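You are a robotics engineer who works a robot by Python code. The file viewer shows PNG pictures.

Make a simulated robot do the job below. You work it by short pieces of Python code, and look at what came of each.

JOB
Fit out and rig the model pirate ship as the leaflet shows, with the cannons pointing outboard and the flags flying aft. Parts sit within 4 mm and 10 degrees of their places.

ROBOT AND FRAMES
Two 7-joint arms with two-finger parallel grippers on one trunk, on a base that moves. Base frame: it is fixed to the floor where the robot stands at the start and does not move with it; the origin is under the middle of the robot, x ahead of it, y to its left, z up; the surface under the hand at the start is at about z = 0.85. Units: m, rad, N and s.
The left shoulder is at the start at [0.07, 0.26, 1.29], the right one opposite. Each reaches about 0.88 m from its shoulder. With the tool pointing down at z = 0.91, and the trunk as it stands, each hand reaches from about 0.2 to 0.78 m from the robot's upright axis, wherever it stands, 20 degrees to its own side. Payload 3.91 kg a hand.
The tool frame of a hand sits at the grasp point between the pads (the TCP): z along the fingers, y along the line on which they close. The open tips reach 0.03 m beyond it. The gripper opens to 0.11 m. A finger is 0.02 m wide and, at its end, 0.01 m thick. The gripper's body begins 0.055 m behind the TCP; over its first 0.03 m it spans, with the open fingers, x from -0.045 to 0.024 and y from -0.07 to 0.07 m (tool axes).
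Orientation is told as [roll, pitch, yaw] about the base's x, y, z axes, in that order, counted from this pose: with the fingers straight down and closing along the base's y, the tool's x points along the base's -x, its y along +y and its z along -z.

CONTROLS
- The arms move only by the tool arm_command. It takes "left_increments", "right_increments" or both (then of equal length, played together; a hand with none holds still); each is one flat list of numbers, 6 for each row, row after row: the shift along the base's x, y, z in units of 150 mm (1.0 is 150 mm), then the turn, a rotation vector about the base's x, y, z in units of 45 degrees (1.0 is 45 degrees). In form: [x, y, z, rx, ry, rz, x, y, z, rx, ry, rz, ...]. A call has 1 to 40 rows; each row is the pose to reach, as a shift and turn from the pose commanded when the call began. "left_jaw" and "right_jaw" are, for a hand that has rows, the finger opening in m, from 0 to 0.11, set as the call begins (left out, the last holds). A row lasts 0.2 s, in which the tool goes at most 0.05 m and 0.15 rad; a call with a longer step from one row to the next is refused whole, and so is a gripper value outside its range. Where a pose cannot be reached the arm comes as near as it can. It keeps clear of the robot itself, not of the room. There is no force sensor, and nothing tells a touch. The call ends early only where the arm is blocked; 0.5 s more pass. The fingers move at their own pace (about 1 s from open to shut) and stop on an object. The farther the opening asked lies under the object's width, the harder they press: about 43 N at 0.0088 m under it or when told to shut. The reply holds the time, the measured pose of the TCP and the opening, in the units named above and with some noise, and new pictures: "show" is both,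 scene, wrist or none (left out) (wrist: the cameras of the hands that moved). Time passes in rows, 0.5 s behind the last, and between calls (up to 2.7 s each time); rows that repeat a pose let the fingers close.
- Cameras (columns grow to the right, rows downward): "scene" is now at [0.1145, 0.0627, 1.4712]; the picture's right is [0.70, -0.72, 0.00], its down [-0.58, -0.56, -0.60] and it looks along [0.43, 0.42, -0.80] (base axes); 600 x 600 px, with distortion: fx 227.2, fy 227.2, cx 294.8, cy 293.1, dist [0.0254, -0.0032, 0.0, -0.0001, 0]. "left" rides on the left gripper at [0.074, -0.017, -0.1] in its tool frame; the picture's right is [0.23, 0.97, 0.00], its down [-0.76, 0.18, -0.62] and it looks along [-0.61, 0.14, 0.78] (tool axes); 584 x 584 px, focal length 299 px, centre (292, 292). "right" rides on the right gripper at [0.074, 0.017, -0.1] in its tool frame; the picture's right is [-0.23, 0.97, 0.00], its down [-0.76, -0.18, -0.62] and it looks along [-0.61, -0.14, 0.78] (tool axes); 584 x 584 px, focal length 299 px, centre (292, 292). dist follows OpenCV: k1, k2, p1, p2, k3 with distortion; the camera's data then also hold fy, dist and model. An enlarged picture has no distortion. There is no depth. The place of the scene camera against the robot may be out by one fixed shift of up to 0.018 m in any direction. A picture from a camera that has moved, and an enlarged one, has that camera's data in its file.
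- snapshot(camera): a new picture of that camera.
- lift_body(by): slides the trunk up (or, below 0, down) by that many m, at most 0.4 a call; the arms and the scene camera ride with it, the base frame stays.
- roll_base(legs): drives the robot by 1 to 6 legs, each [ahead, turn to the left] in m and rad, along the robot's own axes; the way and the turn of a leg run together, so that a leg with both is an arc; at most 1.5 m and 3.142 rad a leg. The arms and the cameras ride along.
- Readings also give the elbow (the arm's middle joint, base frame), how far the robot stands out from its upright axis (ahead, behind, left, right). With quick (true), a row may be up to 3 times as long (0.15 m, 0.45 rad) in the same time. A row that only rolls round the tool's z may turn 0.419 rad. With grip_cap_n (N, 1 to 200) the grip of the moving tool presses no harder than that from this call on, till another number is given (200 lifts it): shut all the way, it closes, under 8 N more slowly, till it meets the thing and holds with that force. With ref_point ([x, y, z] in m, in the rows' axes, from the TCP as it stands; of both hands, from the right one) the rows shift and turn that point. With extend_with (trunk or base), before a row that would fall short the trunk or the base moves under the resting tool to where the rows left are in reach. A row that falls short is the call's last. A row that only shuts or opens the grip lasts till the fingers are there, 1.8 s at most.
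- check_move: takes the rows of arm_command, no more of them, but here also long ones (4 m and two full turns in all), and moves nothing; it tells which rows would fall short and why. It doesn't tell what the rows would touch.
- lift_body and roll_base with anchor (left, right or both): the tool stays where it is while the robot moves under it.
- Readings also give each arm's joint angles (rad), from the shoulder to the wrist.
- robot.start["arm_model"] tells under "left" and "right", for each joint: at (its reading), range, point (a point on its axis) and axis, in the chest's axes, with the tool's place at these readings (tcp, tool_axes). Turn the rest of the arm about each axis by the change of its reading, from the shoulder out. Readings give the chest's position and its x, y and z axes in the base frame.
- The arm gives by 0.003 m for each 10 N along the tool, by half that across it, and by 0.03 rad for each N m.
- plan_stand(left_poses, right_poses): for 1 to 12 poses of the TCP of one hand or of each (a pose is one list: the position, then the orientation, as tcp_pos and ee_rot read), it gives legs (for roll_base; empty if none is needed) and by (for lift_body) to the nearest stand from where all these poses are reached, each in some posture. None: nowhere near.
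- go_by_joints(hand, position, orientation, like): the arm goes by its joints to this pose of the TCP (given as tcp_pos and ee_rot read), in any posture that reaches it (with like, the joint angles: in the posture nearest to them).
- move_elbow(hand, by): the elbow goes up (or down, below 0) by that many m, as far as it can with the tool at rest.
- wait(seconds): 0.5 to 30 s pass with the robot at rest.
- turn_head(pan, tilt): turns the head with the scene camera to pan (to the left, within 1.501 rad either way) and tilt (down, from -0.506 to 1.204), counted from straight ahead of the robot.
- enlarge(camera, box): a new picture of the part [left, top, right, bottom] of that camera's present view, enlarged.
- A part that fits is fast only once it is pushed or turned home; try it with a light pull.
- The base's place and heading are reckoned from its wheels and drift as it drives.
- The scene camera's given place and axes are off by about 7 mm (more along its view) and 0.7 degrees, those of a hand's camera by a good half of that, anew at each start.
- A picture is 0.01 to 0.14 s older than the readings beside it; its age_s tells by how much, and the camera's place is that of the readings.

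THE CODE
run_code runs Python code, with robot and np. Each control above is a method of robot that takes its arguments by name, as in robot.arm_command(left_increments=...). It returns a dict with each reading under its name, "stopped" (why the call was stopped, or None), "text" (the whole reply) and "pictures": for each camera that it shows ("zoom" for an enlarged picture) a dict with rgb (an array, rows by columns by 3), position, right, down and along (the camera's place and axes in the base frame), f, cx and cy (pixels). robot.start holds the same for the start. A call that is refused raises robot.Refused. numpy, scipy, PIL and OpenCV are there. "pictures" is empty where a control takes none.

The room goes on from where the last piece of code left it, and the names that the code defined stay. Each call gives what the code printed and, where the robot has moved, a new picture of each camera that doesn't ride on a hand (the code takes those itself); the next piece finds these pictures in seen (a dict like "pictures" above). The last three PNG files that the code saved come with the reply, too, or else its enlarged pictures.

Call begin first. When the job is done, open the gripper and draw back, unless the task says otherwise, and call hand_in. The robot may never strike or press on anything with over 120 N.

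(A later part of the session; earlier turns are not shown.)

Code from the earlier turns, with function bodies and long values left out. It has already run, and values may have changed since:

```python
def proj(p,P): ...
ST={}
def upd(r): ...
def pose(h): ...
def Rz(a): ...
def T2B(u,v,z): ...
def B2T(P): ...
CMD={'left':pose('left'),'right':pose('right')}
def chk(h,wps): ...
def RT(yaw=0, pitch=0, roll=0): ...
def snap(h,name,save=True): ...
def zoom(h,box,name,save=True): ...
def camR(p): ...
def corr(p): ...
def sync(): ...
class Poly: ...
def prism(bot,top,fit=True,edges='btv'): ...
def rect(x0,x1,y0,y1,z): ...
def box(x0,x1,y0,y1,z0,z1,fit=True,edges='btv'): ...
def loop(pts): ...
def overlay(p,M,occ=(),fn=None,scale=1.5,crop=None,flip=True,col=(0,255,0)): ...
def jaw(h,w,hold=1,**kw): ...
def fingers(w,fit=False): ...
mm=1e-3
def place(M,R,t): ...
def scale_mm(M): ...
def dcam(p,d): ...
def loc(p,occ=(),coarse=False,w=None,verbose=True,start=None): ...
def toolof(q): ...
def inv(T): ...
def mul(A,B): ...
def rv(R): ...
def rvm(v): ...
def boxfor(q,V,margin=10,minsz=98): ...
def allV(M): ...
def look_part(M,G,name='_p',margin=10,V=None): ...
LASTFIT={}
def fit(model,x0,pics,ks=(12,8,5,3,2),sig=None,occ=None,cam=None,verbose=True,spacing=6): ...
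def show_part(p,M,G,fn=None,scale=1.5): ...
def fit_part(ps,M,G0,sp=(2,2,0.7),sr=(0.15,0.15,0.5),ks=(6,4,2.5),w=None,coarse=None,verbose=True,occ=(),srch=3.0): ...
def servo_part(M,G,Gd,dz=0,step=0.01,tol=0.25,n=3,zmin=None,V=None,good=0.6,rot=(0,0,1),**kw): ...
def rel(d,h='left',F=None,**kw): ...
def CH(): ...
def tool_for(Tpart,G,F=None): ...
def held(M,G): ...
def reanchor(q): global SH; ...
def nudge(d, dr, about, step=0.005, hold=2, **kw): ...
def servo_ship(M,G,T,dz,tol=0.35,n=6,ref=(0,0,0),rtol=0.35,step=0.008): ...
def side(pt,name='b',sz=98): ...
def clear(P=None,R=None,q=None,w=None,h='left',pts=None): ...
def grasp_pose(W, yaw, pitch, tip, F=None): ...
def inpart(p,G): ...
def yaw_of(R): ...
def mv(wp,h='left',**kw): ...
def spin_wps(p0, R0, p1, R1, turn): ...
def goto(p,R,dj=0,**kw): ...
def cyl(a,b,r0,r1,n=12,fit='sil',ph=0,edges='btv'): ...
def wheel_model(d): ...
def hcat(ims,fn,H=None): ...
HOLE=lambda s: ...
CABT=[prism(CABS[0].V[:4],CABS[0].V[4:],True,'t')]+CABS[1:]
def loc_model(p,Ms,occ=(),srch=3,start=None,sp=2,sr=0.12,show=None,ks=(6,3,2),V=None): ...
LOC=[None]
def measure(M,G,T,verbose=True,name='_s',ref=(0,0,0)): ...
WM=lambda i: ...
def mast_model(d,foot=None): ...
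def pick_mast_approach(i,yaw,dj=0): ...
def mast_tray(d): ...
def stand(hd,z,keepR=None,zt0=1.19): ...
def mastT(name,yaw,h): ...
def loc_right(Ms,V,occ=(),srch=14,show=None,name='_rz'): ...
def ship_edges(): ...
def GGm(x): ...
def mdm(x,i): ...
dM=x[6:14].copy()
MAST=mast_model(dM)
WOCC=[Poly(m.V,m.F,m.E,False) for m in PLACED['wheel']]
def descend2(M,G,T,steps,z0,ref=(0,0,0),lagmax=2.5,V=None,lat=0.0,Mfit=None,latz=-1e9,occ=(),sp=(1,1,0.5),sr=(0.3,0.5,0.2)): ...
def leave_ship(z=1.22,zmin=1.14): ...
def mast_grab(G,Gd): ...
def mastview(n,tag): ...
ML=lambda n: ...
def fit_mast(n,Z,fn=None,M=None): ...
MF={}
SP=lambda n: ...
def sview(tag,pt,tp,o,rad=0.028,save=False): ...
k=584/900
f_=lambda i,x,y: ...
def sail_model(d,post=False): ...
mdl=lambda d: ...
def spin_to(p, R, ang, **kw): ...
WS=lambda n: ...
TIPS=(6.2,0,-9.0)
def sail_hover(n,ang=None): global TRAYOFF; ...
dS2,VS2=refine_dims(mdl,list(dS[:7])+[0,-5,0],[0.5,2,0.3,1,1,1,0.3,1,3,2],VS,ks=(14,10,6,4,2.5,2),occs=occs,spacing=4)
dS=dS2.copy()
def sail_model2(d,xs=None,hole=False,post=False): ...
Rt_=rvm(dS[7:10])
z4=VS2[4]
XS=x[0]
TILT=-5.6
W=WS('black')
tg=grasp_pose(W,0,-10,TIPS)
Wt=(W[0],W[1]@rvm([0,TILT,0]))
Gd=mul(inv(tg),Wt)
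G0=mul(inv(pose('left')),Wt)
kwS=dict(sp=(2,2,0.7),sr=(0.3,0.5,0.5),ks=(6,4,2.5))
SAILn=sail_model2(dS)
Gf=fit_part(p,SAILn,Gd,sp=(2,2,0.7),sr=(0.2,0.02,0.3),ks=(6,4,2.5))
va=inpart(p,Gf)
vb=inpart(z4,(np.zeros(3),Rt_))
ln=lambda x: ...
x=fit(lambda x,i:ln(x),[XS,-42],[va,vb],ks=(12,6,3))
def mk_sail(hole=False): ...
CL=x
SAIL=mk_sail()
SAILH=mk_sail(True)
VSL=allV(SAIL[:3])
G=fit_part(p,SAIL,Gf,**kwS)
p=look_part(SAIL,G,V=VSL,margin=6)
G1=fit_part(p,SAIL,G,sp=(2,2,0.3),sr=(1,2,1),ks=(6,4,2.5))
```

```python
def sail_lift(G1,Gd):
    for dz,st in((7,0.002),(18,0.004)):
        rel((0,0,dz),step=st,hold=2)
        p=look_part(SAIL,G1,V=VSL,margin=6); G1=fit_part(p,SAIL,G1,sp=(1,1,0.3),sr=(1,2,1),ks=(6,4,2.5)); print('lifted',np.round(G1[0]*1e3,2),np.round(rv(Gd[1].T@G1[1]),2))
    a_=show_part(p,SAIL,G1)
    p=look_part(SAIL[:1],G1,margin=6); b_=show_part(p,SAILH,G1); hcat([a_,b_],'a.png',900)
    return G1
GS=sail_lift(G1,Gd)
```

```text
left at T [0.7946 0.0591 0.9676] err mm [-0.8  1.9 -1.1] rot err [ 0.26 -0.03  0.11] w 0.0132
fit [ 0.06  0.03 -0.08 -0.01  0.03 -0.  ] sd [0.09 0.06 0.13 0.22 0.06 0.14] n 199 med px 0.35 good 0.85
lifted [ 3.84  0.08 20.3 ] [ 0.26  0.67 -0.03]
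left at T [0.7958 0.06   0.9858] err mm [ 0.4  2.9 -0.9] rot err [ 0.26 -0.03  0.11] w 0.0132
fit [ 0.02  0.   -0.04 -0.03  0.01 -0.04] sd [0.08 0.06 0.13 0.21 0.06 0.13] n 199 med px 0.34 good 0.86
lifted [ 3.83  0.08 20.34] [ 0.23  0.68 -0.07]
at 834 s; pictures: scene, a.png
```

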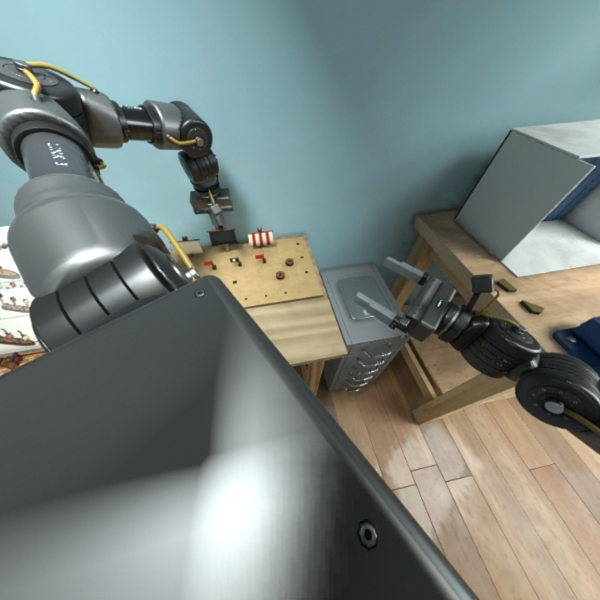

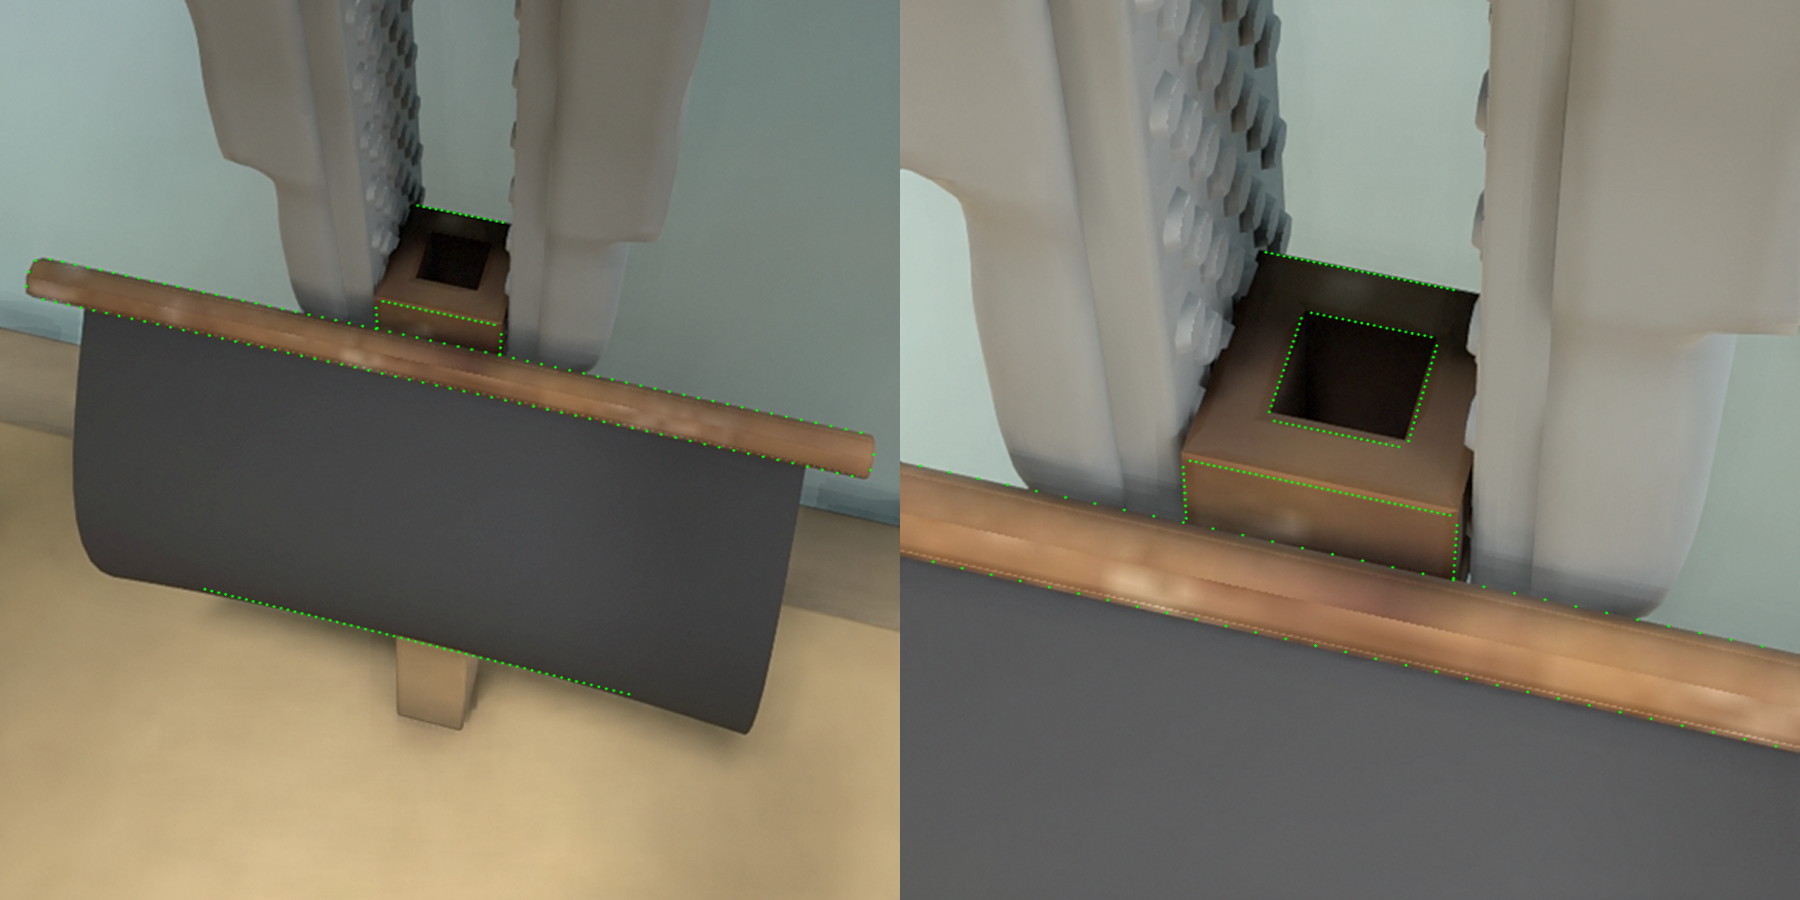

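```python
rel((0,0,50),step=0.015,verbose=False)
mv(spin_wps(*CMD['left'],T2B(0.64,0.03,1.15),RT(-30,-10),-30))
pr=corr(snap('right','_r',save=False)); print(CH().l(pr['position']),CH().R.T@pr['along'],CH().l(pose('right')[0]))
```

```text
left at T [0.6386 0.033  1.1503] err mm [-1.4  3.   0.3] rot err [ 0.2  -0.21 -0.09] w 0.0132
   q [0.466, 2.224, -0.449, 2.232, -1.175, 0.358, 2.606] leaflet 0.205 hand, wall 0.180 hand
[0.4587 0.0844 1.1587] [-0.2996  0.7689 -0.5647] [0.4224 0.183  1.0903]
at 837 s; pictures: scene
```

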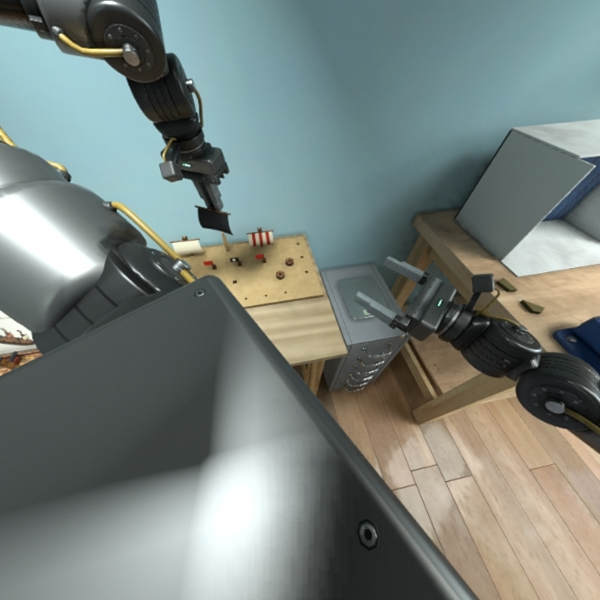

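```python
RV=[]
def rview(M,G,V,tag):
    P,R=pose('left'); Wp=mul((P,R),G)
    p=corr(snap('right','_r',save=False)); z=corr(zoom('right',boxfor(p,V@Wp[1].T+Wp[0],4),tag,save=False))
    return inpart(z,(P,R))   # in the left tool frame
for yw in (-55,-110):
    goto(T2B(0.52,-0.14,1.2),RT(yw,-10),hold=2)
    RV.append(rview(SAIL,GS,np.array([[0,0,0.01],[-0.02,0,-0.06]]),f'rs{yw}'))
ims=[overlay(z,held(SAIL,GS),fingers(0.0132),flip=False) for z in RV]
hcat(ims,'a.png',900)
```

```text
left at T [ 0.5205 -0.1362  1.198 ] err mm [ 0.5  3.8 -2. ] rot err [-0.12  0.33  0.1 ] w 0.0132
   q [-0.063, 2.37, 0.339, 2.363, -0.984, 0.508, 2.873] leaflet 0.372 elbow, wall 0.265 elbow
left at T [ 0.5215 -0.1365  1.1983] err mm [ 1.5  3.5 -1.7] rot err [-0.18 -0.24 -0.02] w 0.0132
   q [-0.045, 2.29, 0.302, 2.286, -0.972, 0.623, 1.834] leaflet 0.344 elbow, wall 0.249 elbow
at 841 s; pictures: scene, a.png
```

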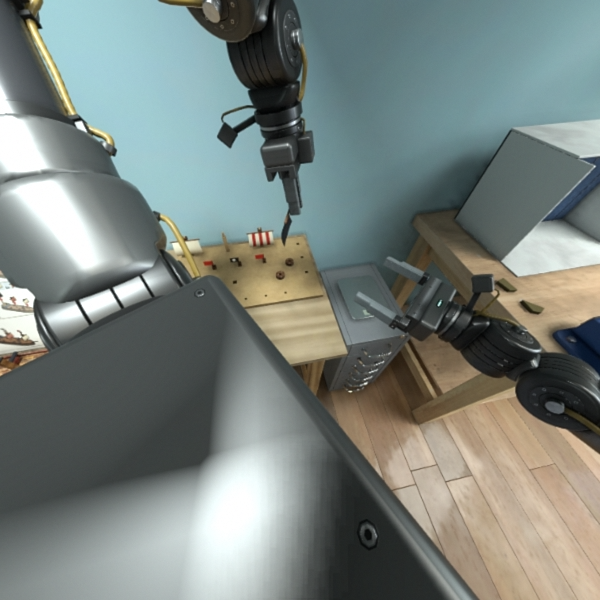

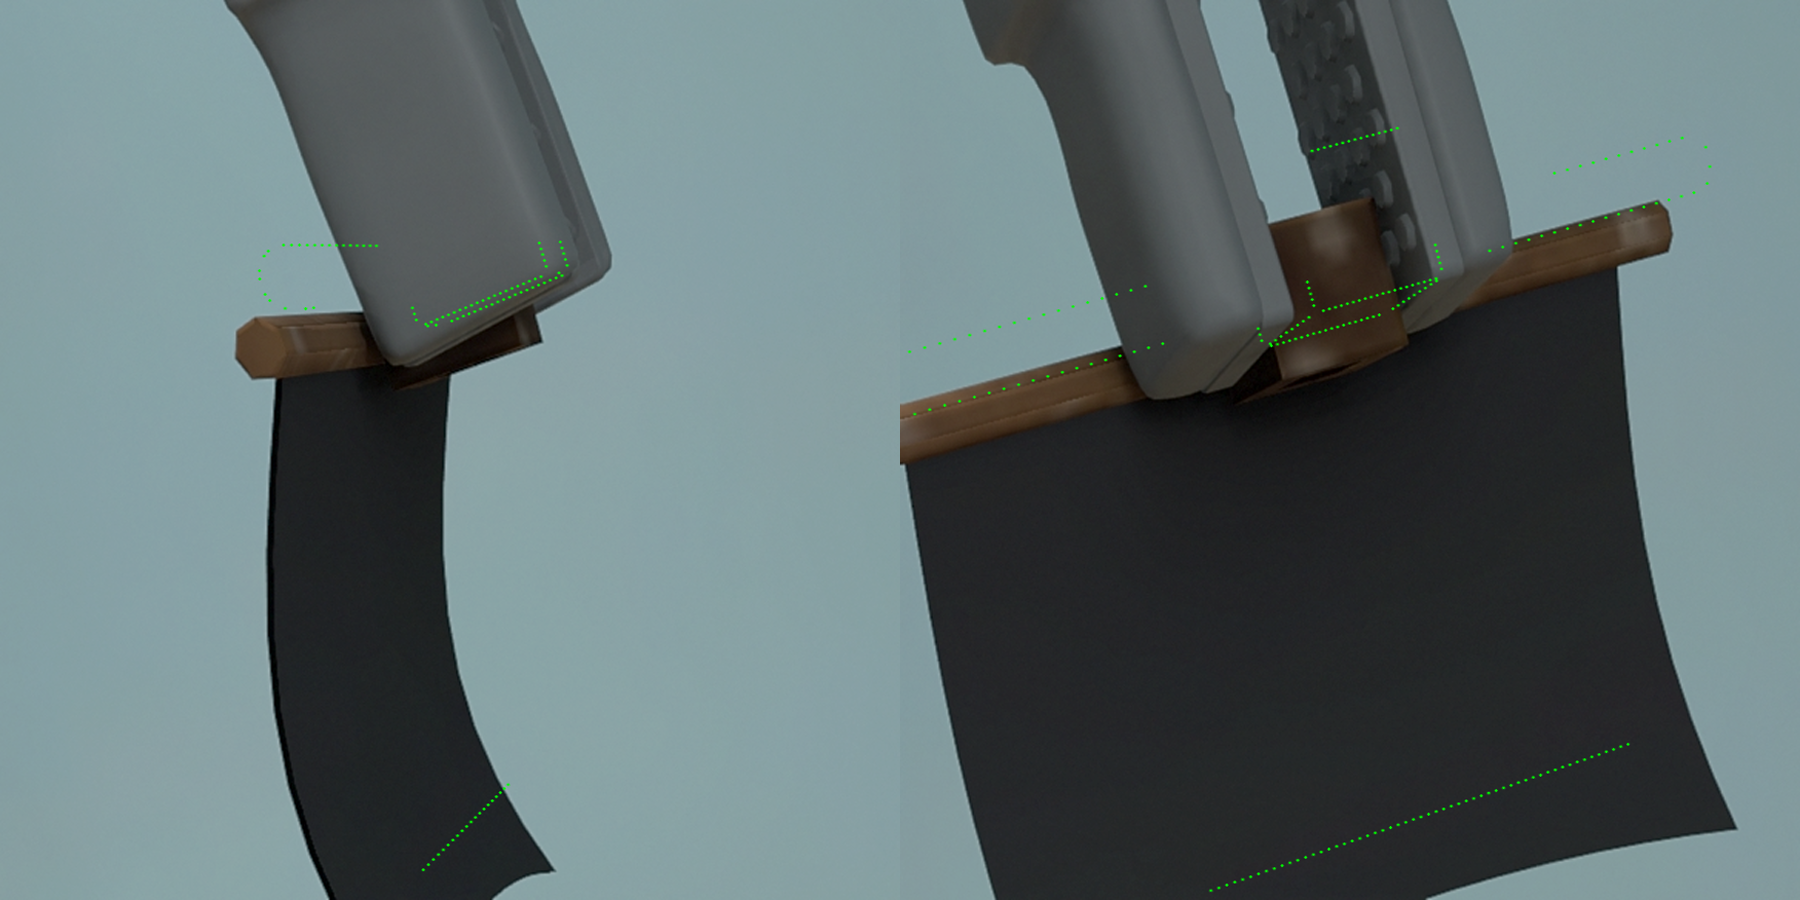

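```python
def shifted(z,M,occ,px):
    c=allV(M).mean(0); u0=proj(z,c)[0]; J=np.array([proj(dcam(z,[*e,0,0,0]),c)[0]-u0 for e in np.eye(3)]).T
    return dcam(z,[*(np.linalg.pinv(J)@np.array(px,float)),0,0,0])
Mh=held(SAIL[:2],GS); fo=fingers(0.0132)
RV2=[shifted(RV[0],Mh,fo,(-25*k,68*k)),shifted(RV[1],Mh,fo,(-32*k,64*k))]
pl=look_part(SAIL[:1],GS,margin=8); pl2=look_part(SAIL,GS,V=VSL,margin=6)
views=[pl,pl2]+RV2
def mdS(x,i):
    d=dS.copy(); d[1]+=x[6]; d[3]+=x[7]; d[4]+=x[8]; d[2]+=x[9]; d[0]+=x[10]
    M=sail_model2(d,None,True)[:3]
    return place(M,GS[1]@rvm(x[3:6]),GS[0]+GS[1]@(np.array(x[:3])*mm))
camS=lambda x,i:views[i] if i<2 else dcam(views[i],x[11+6*(i-2):17+6*(i-2)])
x=fit(mdS,[0]*23,views,ks=(8,5,3,2),sig=[1,0.3,1,0.3,3,0.3,0.5,0.5,0.5,0.3,0.2]+[4,4,4,.3,.3,.3]*2,cam=camS,occ=lambda x,i:fo,spacing=4)
ims=[overlay(camS(x,i),mdS(x,i),fo,flip=i<2) for i in range(4)]
hcat([ims[0],ims[1]],'a.png',900); hcat(ims[2:],'b.png',900)
```

```text
fit [ 0.09  0.01  0.29 -0.21  2.56 -0.1   0.36  0.08 -0.51 -0.2   0.11  0.95 -2.85  0.16  0.    0.07  0.2  -6.   -1.77  2.66 -0.33  0.14 -0.15] sd [0.11 0.03 0.14 0.11 0.11 0.07 0.05 0.05 0.06 0.02 0.03 1.1  1.3  0.81 0.13 0.2  0.17 1.36 0.76 0.88 0.12 0.15 0.19] n 634 med px 0.18 good 0.92
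at 841 s; pictures: a.png, b.png
```

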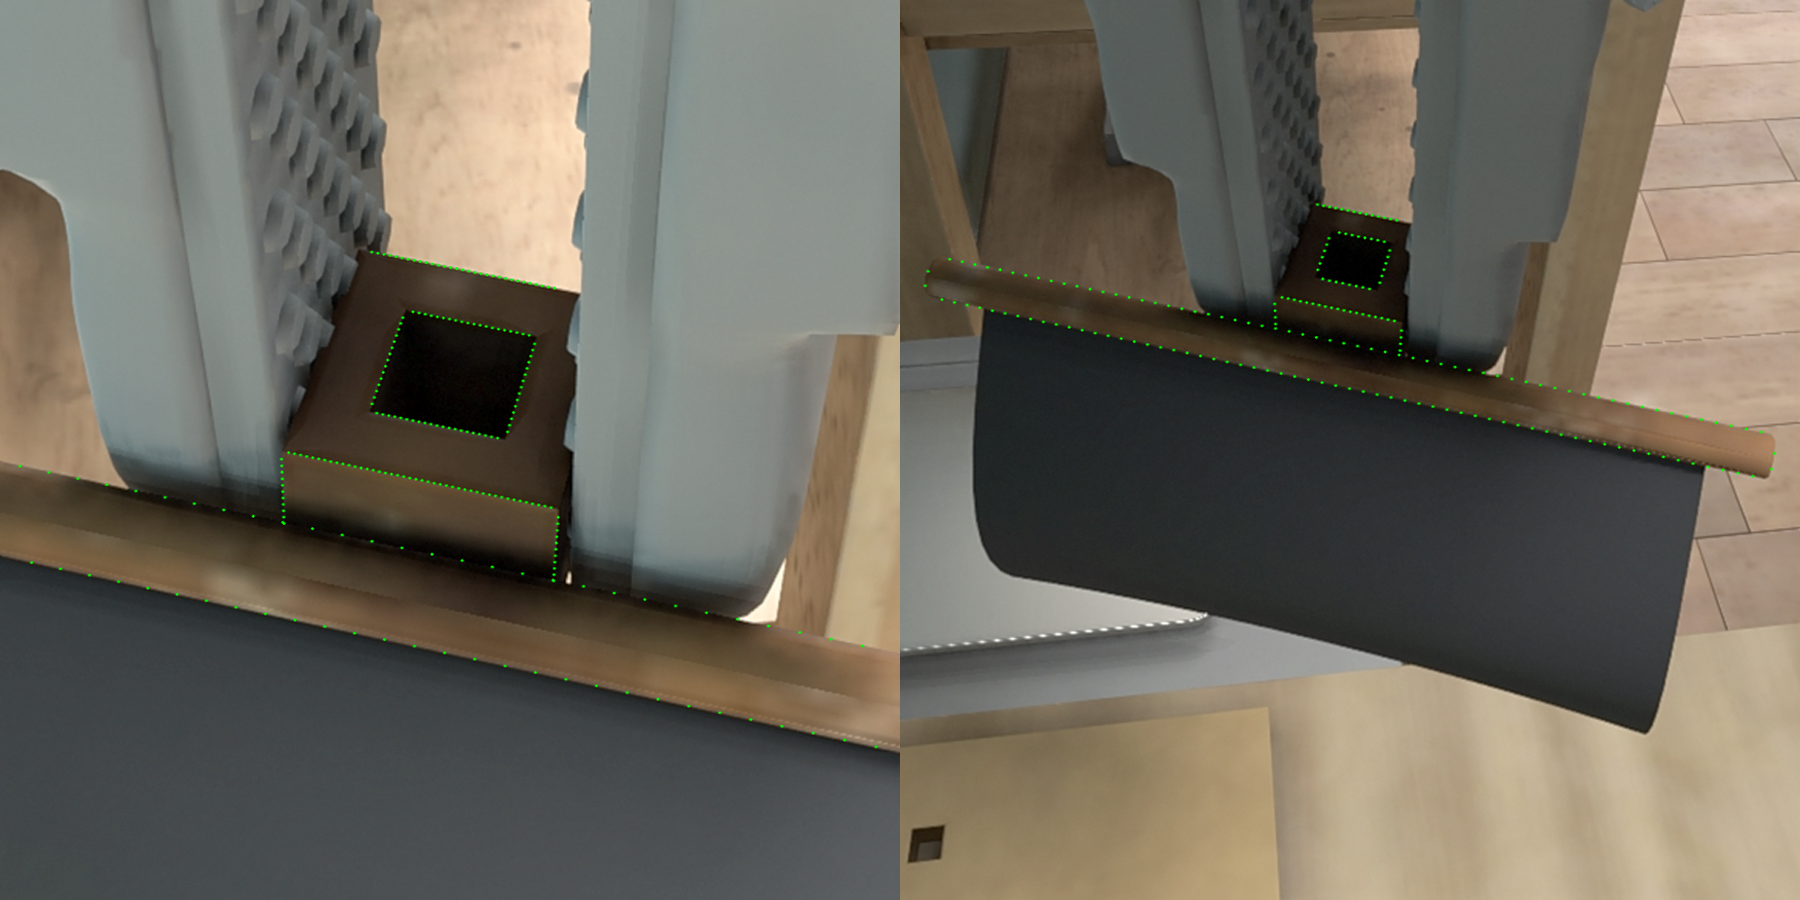

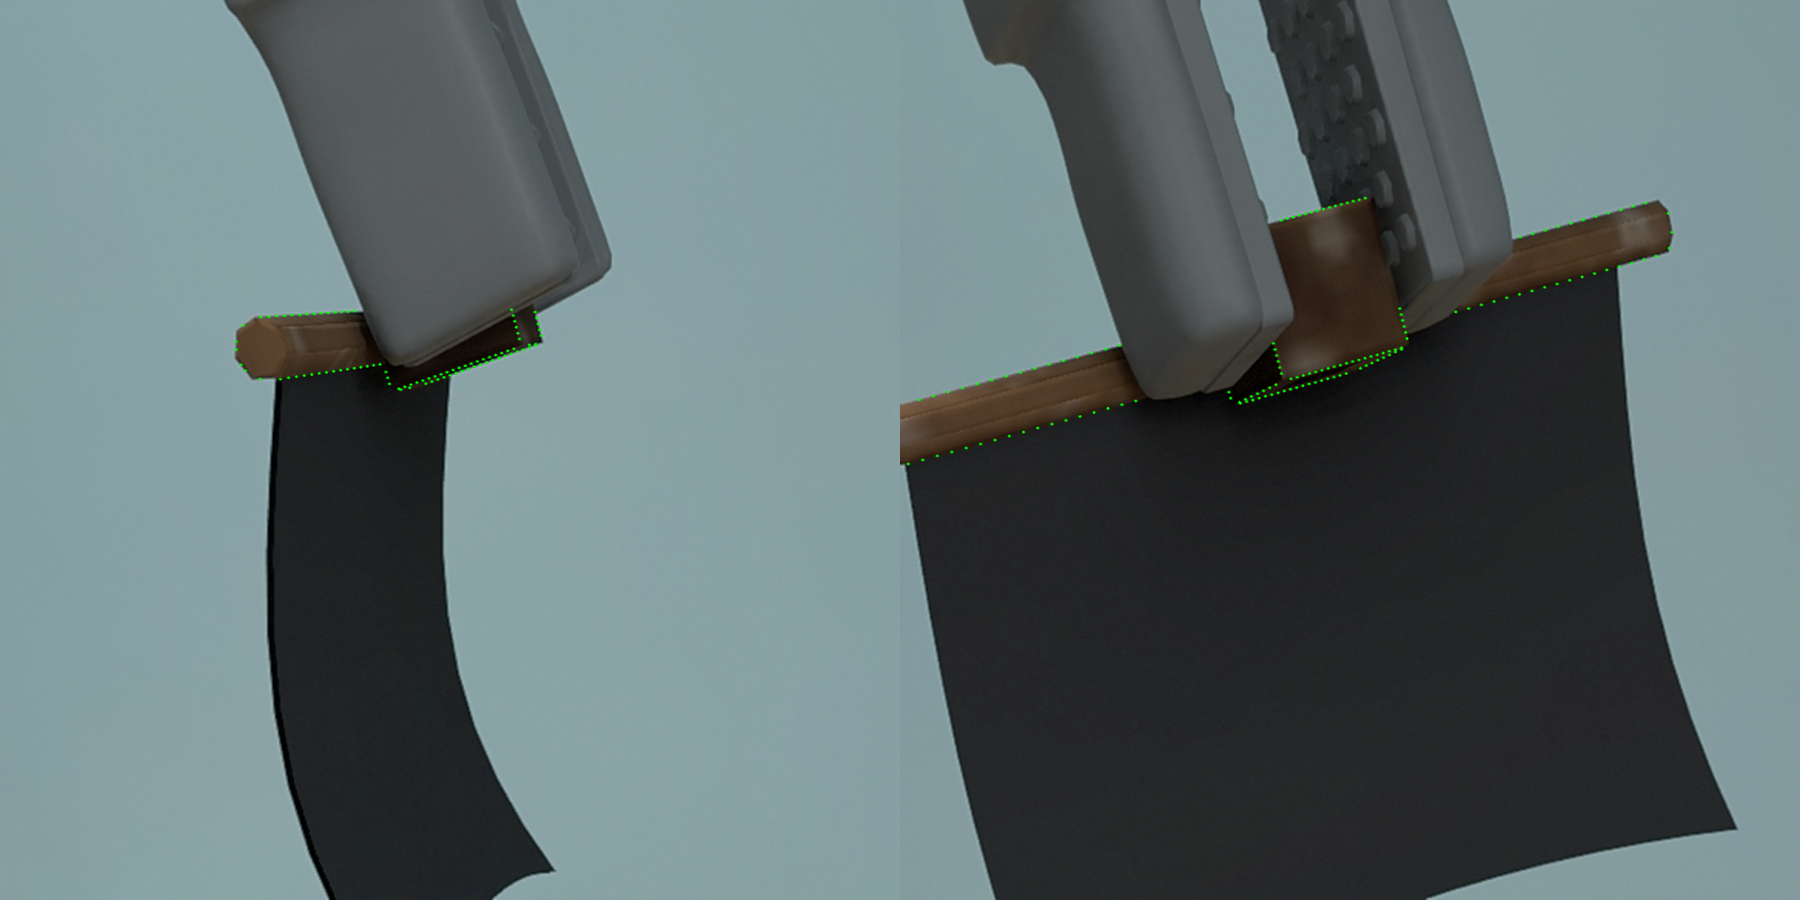

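```python
GSn=(GS[0]+GS[1]@(x[:3]*mm),GS[1]@rvm(x[3:6]))
dS[1]+=x[6]; dS[3]+=x[7]; dS[4]+=x[8]; dS[2]+=x[9]; dS[0]+=x[10]; print(dS[:7])
c_=GS[0]+GS[1]@(np.array([CL[0],0,CL[1]])*mm); c_=GSn[1].T@(c_-GSn[0])*1e3; CL=np.array([c_[0],c_[2]]); print(CL)
GS=GSn; SAIL=mk_sail(); SAILH=mk_sail(True); VSL=allV(SAIL[:3]); TILT=-3.0
xx=fit(lambda x,i:held(ln([x[0],CL[1]]),GS),[CL[0]],[pl2],ks=(6,3)); CL[0]=xx[0]; SAIL=mk_sail(); SAILH=mk_sail(True)
pr_=[(-5,-4),(-12,-4),(-23,-25),(-24,-45),(-20,-60),(-5,-66)]
SAILOCC=scale_mm([prism([(a,-44,b) for a,b in pr_],[(a,44,b) for a,b in pr_],False),box(-12,-6,-49,49,-10,-4,False),box(-7.5,7.5,-7.5,7.5,-12.5,0.5,False)])
def sailT(n): return (MF[n][0]+MF[n][1]@np.array([0,0,(dM[1]+dM[3]+dS[1])*mm]),Rz(np.radians(90)))
print(dM)
spin_to(T2B(0.53,-0.13,1.22),RT(-230,-10),-120)
stand(-0.1,1.35,zt0=1.23)
T=sailT('miz'); print(T[0])
tgs=[tool_for((T[0]+[0,0,h*mm],T[1]),GS) for h in (150,85,-3)]
print([B2T(t[0]) for t in tgs], B2T(CMD['left'][0]), ST['left_joint angles'])
a=(yaw_of(tgs[0][1])-yaw_of(CMD['left'][1])+180)%360-180
print(a,chk('left',spin_wps(*CMD['left'],tgs[0][0],tgs[0][1],a)+tgs[1:]))
```

```text
[14.0548 12.1643  6.9975 -8.8845 -7.1632 47.0916  2.3518]
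[-17.9338 -56.6201]
fit [-17.86] sd [0.03] n 48 med px 0.77 good 0.75
[  8.8844  90.4857  12.7846   2.3651   6.5323 144.8738   1.7939 148.2873]
left at T [ 0.5311 -0.127   1.2185] err mm [ 1.1  3.  -1.5] rot err [-0.04  0.18  0.2 ] w 0.0132
   q [-0.218, 2.447, 0.372, 2.089, -1.185, 0.888, -0.463] leaflet 0.398 elbow, wall 0.215 hand
chest [0.0013, 0.0007, 1.3499] None
base [0.0038, -0.003, -0.104] None left T [0.5167 0.2198 1.3394]
[-0.0002  0.1494  0.1283]
[array([0.4068, 0.6407, 1.1849]), array([0.4068, 0.6407, 1.1199]), array([0.4068, 0.6407, 1.0319])] [0.5167 0.2198 1.3394] [-0.211, 2.461, 0.333, 2.019, -1.23, 0.908, -0.569]
-74.86395246669946 every row is in reach
at 851 s; pictures: scene
```

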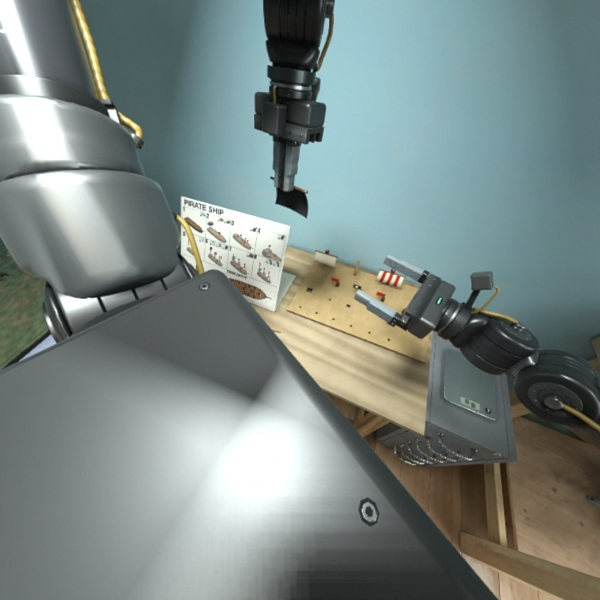

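```python
tm=tool_for((np.array([0,-0.02,0.27]),T[1]),GS)
mv(spin_wps(*CMD['left'],tm[0],tm[1],a),hold=2)
p=snap('left','b'); q=loc(p,held(SAILOCC,GS),coarse=True); reanchor(q)
mv([tool_for((T[0]+[0,0,150*mm],T[1]),GS),tool_for((T[0]+[0,0,120*mm],T[1]),GS)],hold=2)
def nofit(M): return [Poly(m.V,m.F,m.E,False) for m in M if len(m.F)]
def mast_polys(n): return place(MAST,MF[n][1],MF[n][0])
MIZL=place(scale_mm([box(-dM[0]/2,dM[0]/2,-dM[0]/2,dM[0]/2,10,dM[1],edges='v')]),MF['miz'][1],MF['miz'][0])
MIZM=CABT[:1]+WOCC+MIZL+nofit(mast_polys('miz'))[1:]
print([ (len(m.V),m.fit) for m in CABT],[(len(m.V),m.fit) for m in MAST])
VCAB=np.vstack([allV(CABT[:1]),[[0,0.15,0.09]]])
LOC_MIZ=lambda p,occ,show=None:loc_model(p,MIZM,occ,V=VCAB,show=show)
p=snap('left','c'); q=LOC_MIZ(p,held(SAILOCC,GS),show='a.png'); print(q['n'],LASTFIT['sd'],(q['position']-q['q0']['position'])*1e3)
```

```text
left at T [0.4089 0.4696 1.176 ] err mm [-0.6 -1.7 -0.6] rot err [0.04 0.14 0.24] w 0.0132
   q [0.59, 2.257, -0.909, 2.328, -1.147, 0.182, -2.346] leaflet 0.207 finger, wall 0.379 hand
coarse 79 / 79
loc n 164 / 166 med 0.094 d mm [ 3.74 -1.58  1.36] d deg [ 0.14  0.29 -0.12] sd [0.53 0.49 0.18]
ship moved by [-4.3  0.  -1.4] 0.12
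left at T [0.4    0.6405 1.1528] err mm [-2.5 -1.6 -0.7] rot err [0.04 0.14 0.12] w 0.0132
   q [0.682, 2.255, -1.316, 1.78, -1.004, 0.274, -2.957] leaflet 0.199 finger, wall 0.388 hand
[(8, True), (4, True), (4, True)] [(8, True), (8, True), (8, True), (8, 'out')]
164 [0.5852 0.5638 0.2875 0.1041 0.0992 0.0325] [ 0.5838  1.9667 -2.0545]
at 856 s; pictures: scene, b.png, c.png, a.png
```

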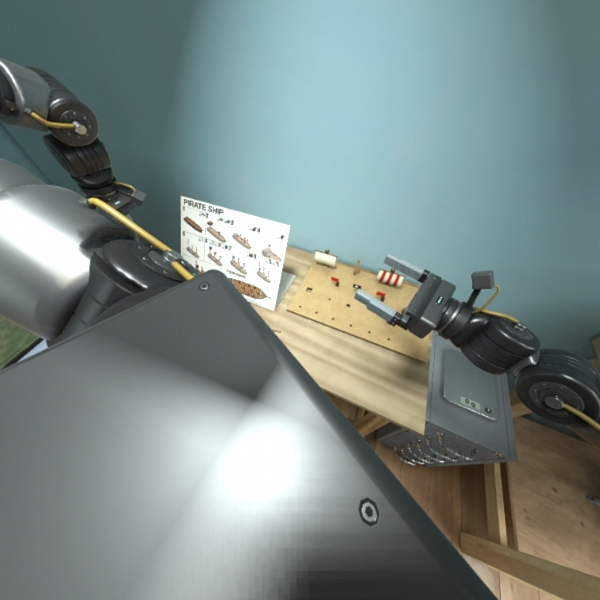

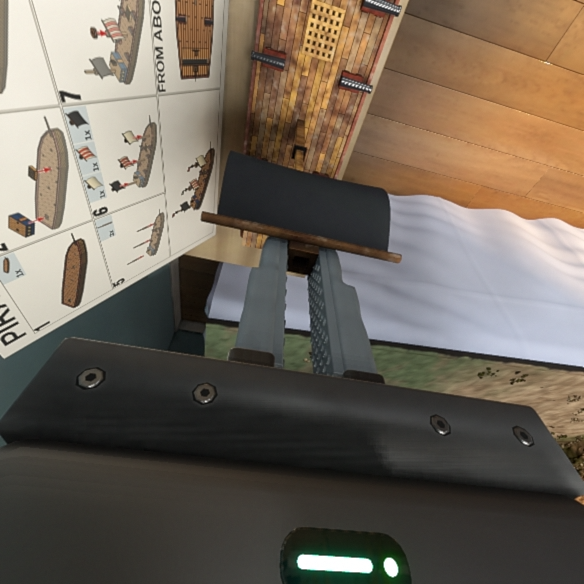

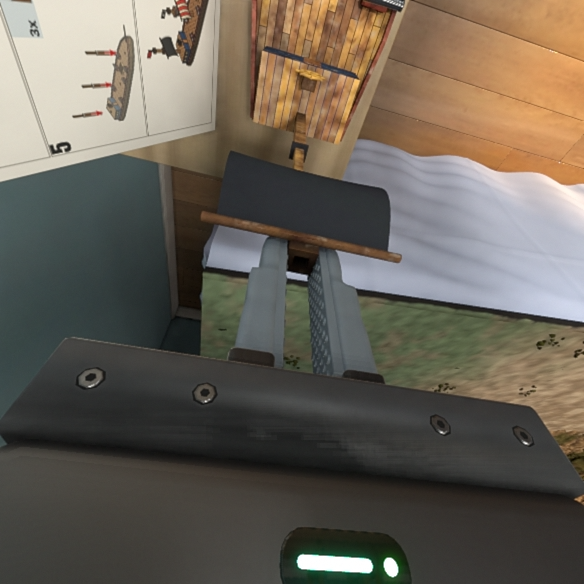

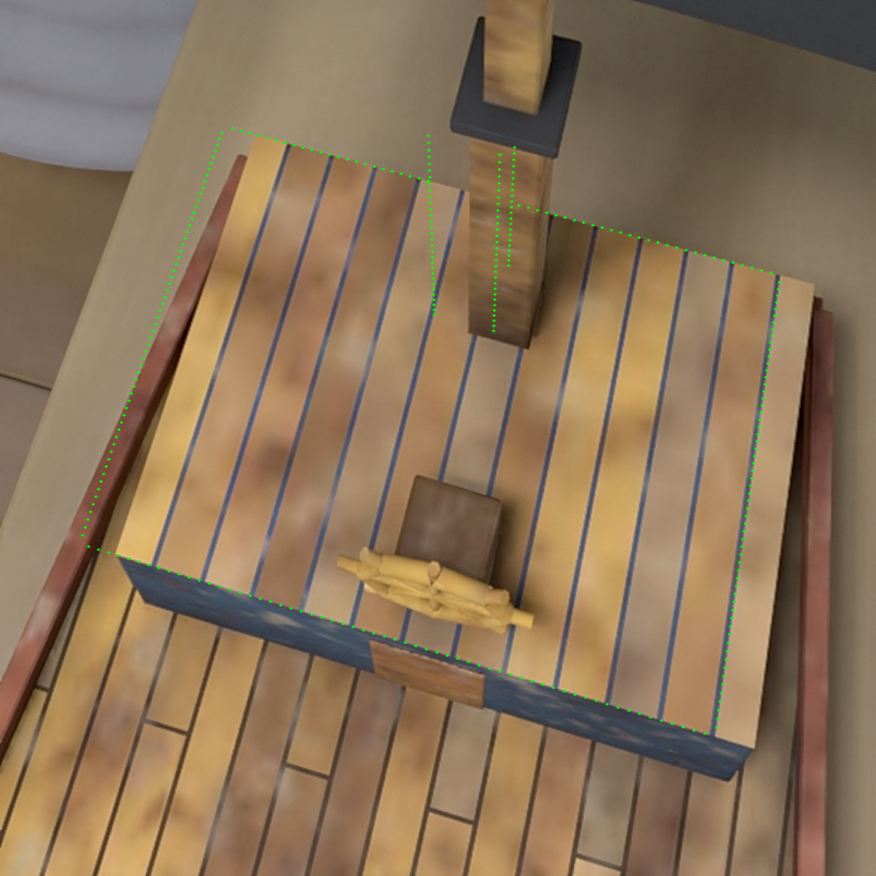

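```python
r=upd(robot.move_elbow(hand='left',by=0.06)); print(ST['left_joint angles']); sync()
def LOC_MIZ(p,occ,show=None):
    q1=loc(p,occ,coarse=False,verbose=False)
    return loc_model(p,MIZM,occ,V=VCAB,show=show,start=q1 if q1['n']>15 else None,srch=3)
p=snap('left','c'); q=loc(p,held(SAILOCC,GS),coarse=True)
q2=loc_model(p,MIZM,held(SAILOCC,GS),V=VCAB,show='a.png',srch=9); print(q2['n'],LASTFIT['good'],LASTFIT['sd'],(q2['position']-q2['q0']['position'])*1e3,rv(camR(q2)@camR(q2['q0']).T))
for qq in (q,q2):
    Pp=mul(toolof(qq),GS); print(Pp[0]*1e3, rv(Pp[1]@T[1].T))
```

```text
[0.325, 2.313, -1.386, 1.819, -0.572, 0.365, -2.815]
coarse 24 / 24
loc n 51 / 51 med 0.072 d mm [-1.7  -0.62 -0.53] d deg [ 0.24 -0.01  0.07] sd [2.   2.9  0.37]
248 0.9725490196078431 [0.2404 0.4793 0.1873 0.0871 0.0406 0.0263] [-1.9896  0.6017 -1.1496] [0.0798 0.0425 0.1573]
[ -1.9542 147.7423 247.1302] [0.1229 0.13   0.0639]
[ -2.4641 148.6237 246.2718] [-0.0407  0.1804  0.1487]
at 857 s; pictures: scene, c.png, a.png
```

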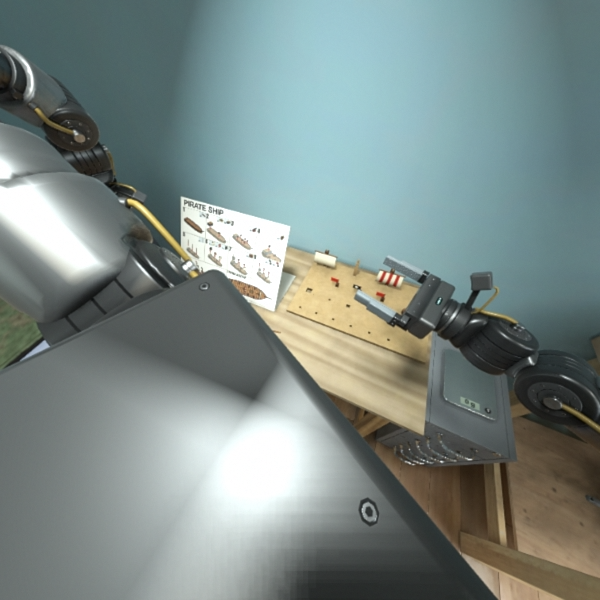

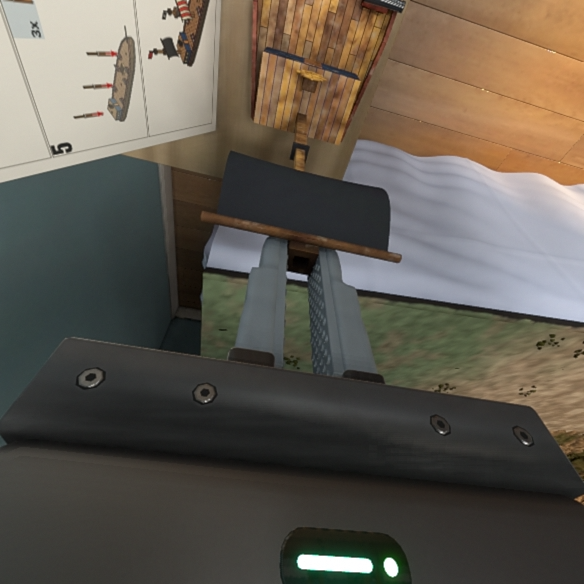

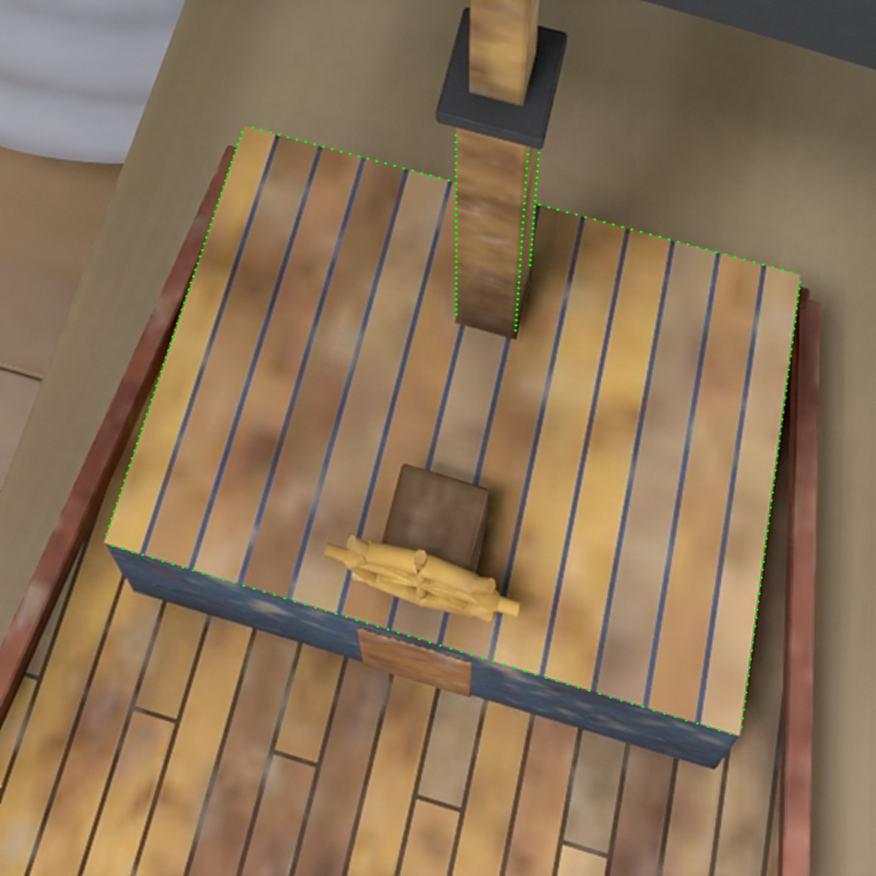

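```python
reanchor(q2)
MIZM=CABT[:1]+WOCC+MIZL+mast_polys('miz')[1:2]+nofit(mast_polys('miz'))[2:]
def LOC_MIZ(p,occ,show=None):
    o=loc_model(p,MIZM,occ,V=VCAB,show=show,srch=7)
    if LASTFIT['good']<0.82: print('poor fix',LASTFIT['good']); o['n']=0
    return o
LOC[0]=LOC_MIZ
REFS=np.array([0,0,-0.006])
e,er,q=servo_ship(SAILOCC,GS,T,116,tol=0.7,n=3,ref=REFS,rtol=0.5)
nudge([0,0,-30],[0,0,0],GS[0],step=0.006); e,er,q=measure(SAILOCC,GS,T,ref=REFS)
nudge([-e[0],-e[1],62-e[2]],[0,0,0],GS[0],step=0.006)
e,er,q=servo_ship(SAILOCC,GS,T,60,tol=0.4,n=3,ref=REFS,rtol=0.5)
p=snap('left','_s',save=False); LOC_MIZ(p,held(SAILOCC,GS),show='a.png')
side(np.array([0,0.15,0.17]),'b');
```

```text
ship moved by [1.9 0.1 1.1] -0.16
  pos err [-2.36 -1.16  1.95] rot [0.08 0.15 0.15] n 297 sd [0.12 0.14 0.09] d [-0.2 -0.6 -0.2] w 0.0132
  pos err [-0.28  0.46  0.22] rot [0.08 0.16 0.15] n 297 sd [0.13 0.14 0.09] d [-0.3 -0.1 -1.5] w 0.0132
  pos err [-0.27  0.92 85.63] rot [0.08 0.15 0.14] n 269 sd [0.16 0.13 0.08] d [ 1.2  0.4 -1.1] w 0.0132
  pos err [0.54 0.71 1.81] rot [-0.03  0.26  0.16] n 241 sd [0.24 0.37 0.17] d [ 0.7 -0.  -1. ] w 0.0132
  pos err [-0.55  0.68  1.31] rot [ 0.16 -0.25  0.17] n 241 sd [0.24 0.36 0.17] d [-0.8 -0.  -0.5] w 0.0132
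  pos err [ 0.41 -0.04 -0.23] rot [ 0.12 -0.19  0.16] n 237 sd [0.26 0.36 0.17] d [-0.3  0.3 -0.5] w 0.0132
  pos err [ 0.29  0.   -0.09] rot [ 0.13 -0.2   0.16] n 237 sd [0.27 0.36 0.17] d [-0.3  0.4 -0.4] w 0.0132
at 862 s; pictures: scene, a.png, b.png
```

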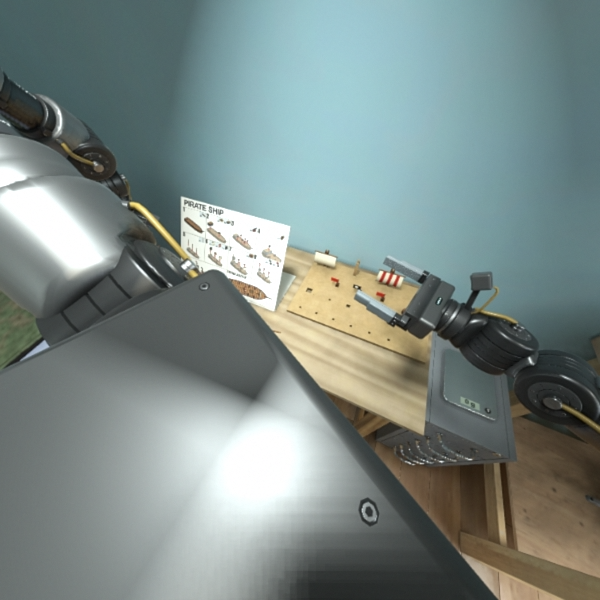

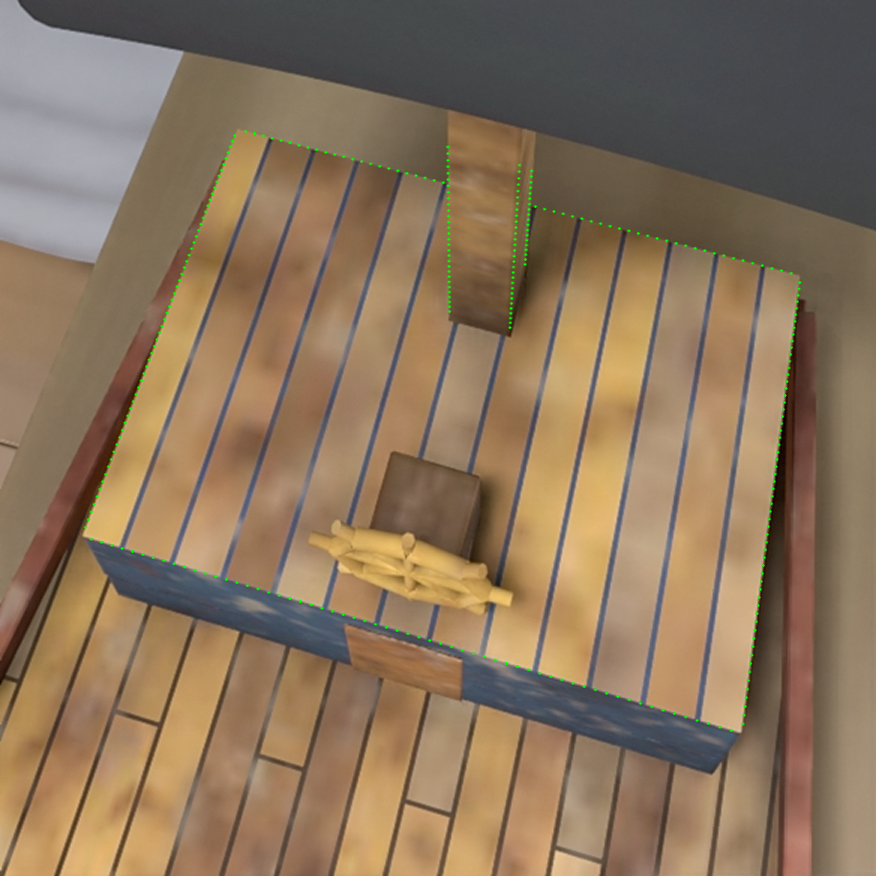

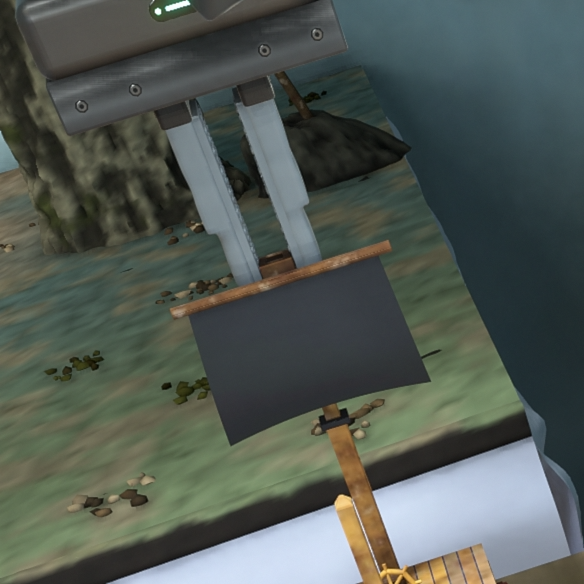

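```python
GS,zc,out=descend2(SAILOCC,GS,T,[3,2,2,2,2,3,3,3],e[2]+60,ref=REFS,V=VSL,Mfit=SAIL,lat=0.7,latz=54,lagmax=2.2,sp=(1,1,0.3),sr=(0.5,1.5,0.3))
p=look_part(SAIL[:1],GS,margin=14); show_part(p,SAILH,GS,'a.png');
```

```text
cmd z 56.9 pos [-0.16 -1.29 57.31] rot [ 0.1 -0.2  0.2] lag 0.4 n 235 slip [ 0.1  0.  -0.2  0.1  0.2  0. ] 0.90
  cmd z 54.9 pos [-0.26 -0.14 54.67] rot [ 0.2 -0.2  0.2] lag -0.24 n 235 slip [ 0.   0.  -0.2  0.1  0.1  0. ] 0.90
  cmd z 52.9 pos [-0.09 -0.06 52.92] rot [ 0.2 -0.1  0.2] lag 0.01 n 237 slip [ 0.1  0.  -0.2  0.1  0.2  0. ] 0.90
  cmd z 50.9 pos [ 0.44 -0.64 50.59] rot [ 0.2 -0.2  0.2] lag -0.32 n 235 slip [ 0.1  0.  -0.2  0.1  0.1  0. ] 0.89
  cmd z 48.9 pos [ 0.46 -0.44 48.94] rot [ 0.2 -0.1  0.2] lag 0.03 n 232 slip [ 0.1  0.  -0.2  0.1  0.1  0. ] 0.89
  cmd z 45.9 pos [ 0.23 -0.25 45.58] rot [ 0.2 -0.2  0.2] lag -0.33 n 183 slip [ 0.1  0.  -0.2  0.1  0.1  0. ] 0.89
  cmd z 42.9 pos [ 0.29  0.01 42.94] rot [ 0.1 -0.2  0.2] lag 0.03 n 179 slip [ 0.1  0.  -0.2  0.1  0.2  0.1] 0.88
  cmd z 39.9 pos [ 0.25 -0.67 39.35] rot [ 0.1 -0.1  0.2] lag -0.56 n 174 slip [ 0.1  0.  -0.2  0.1  0.2  0.1] 0.88
at 869 s; pictures: scene, a.png
```

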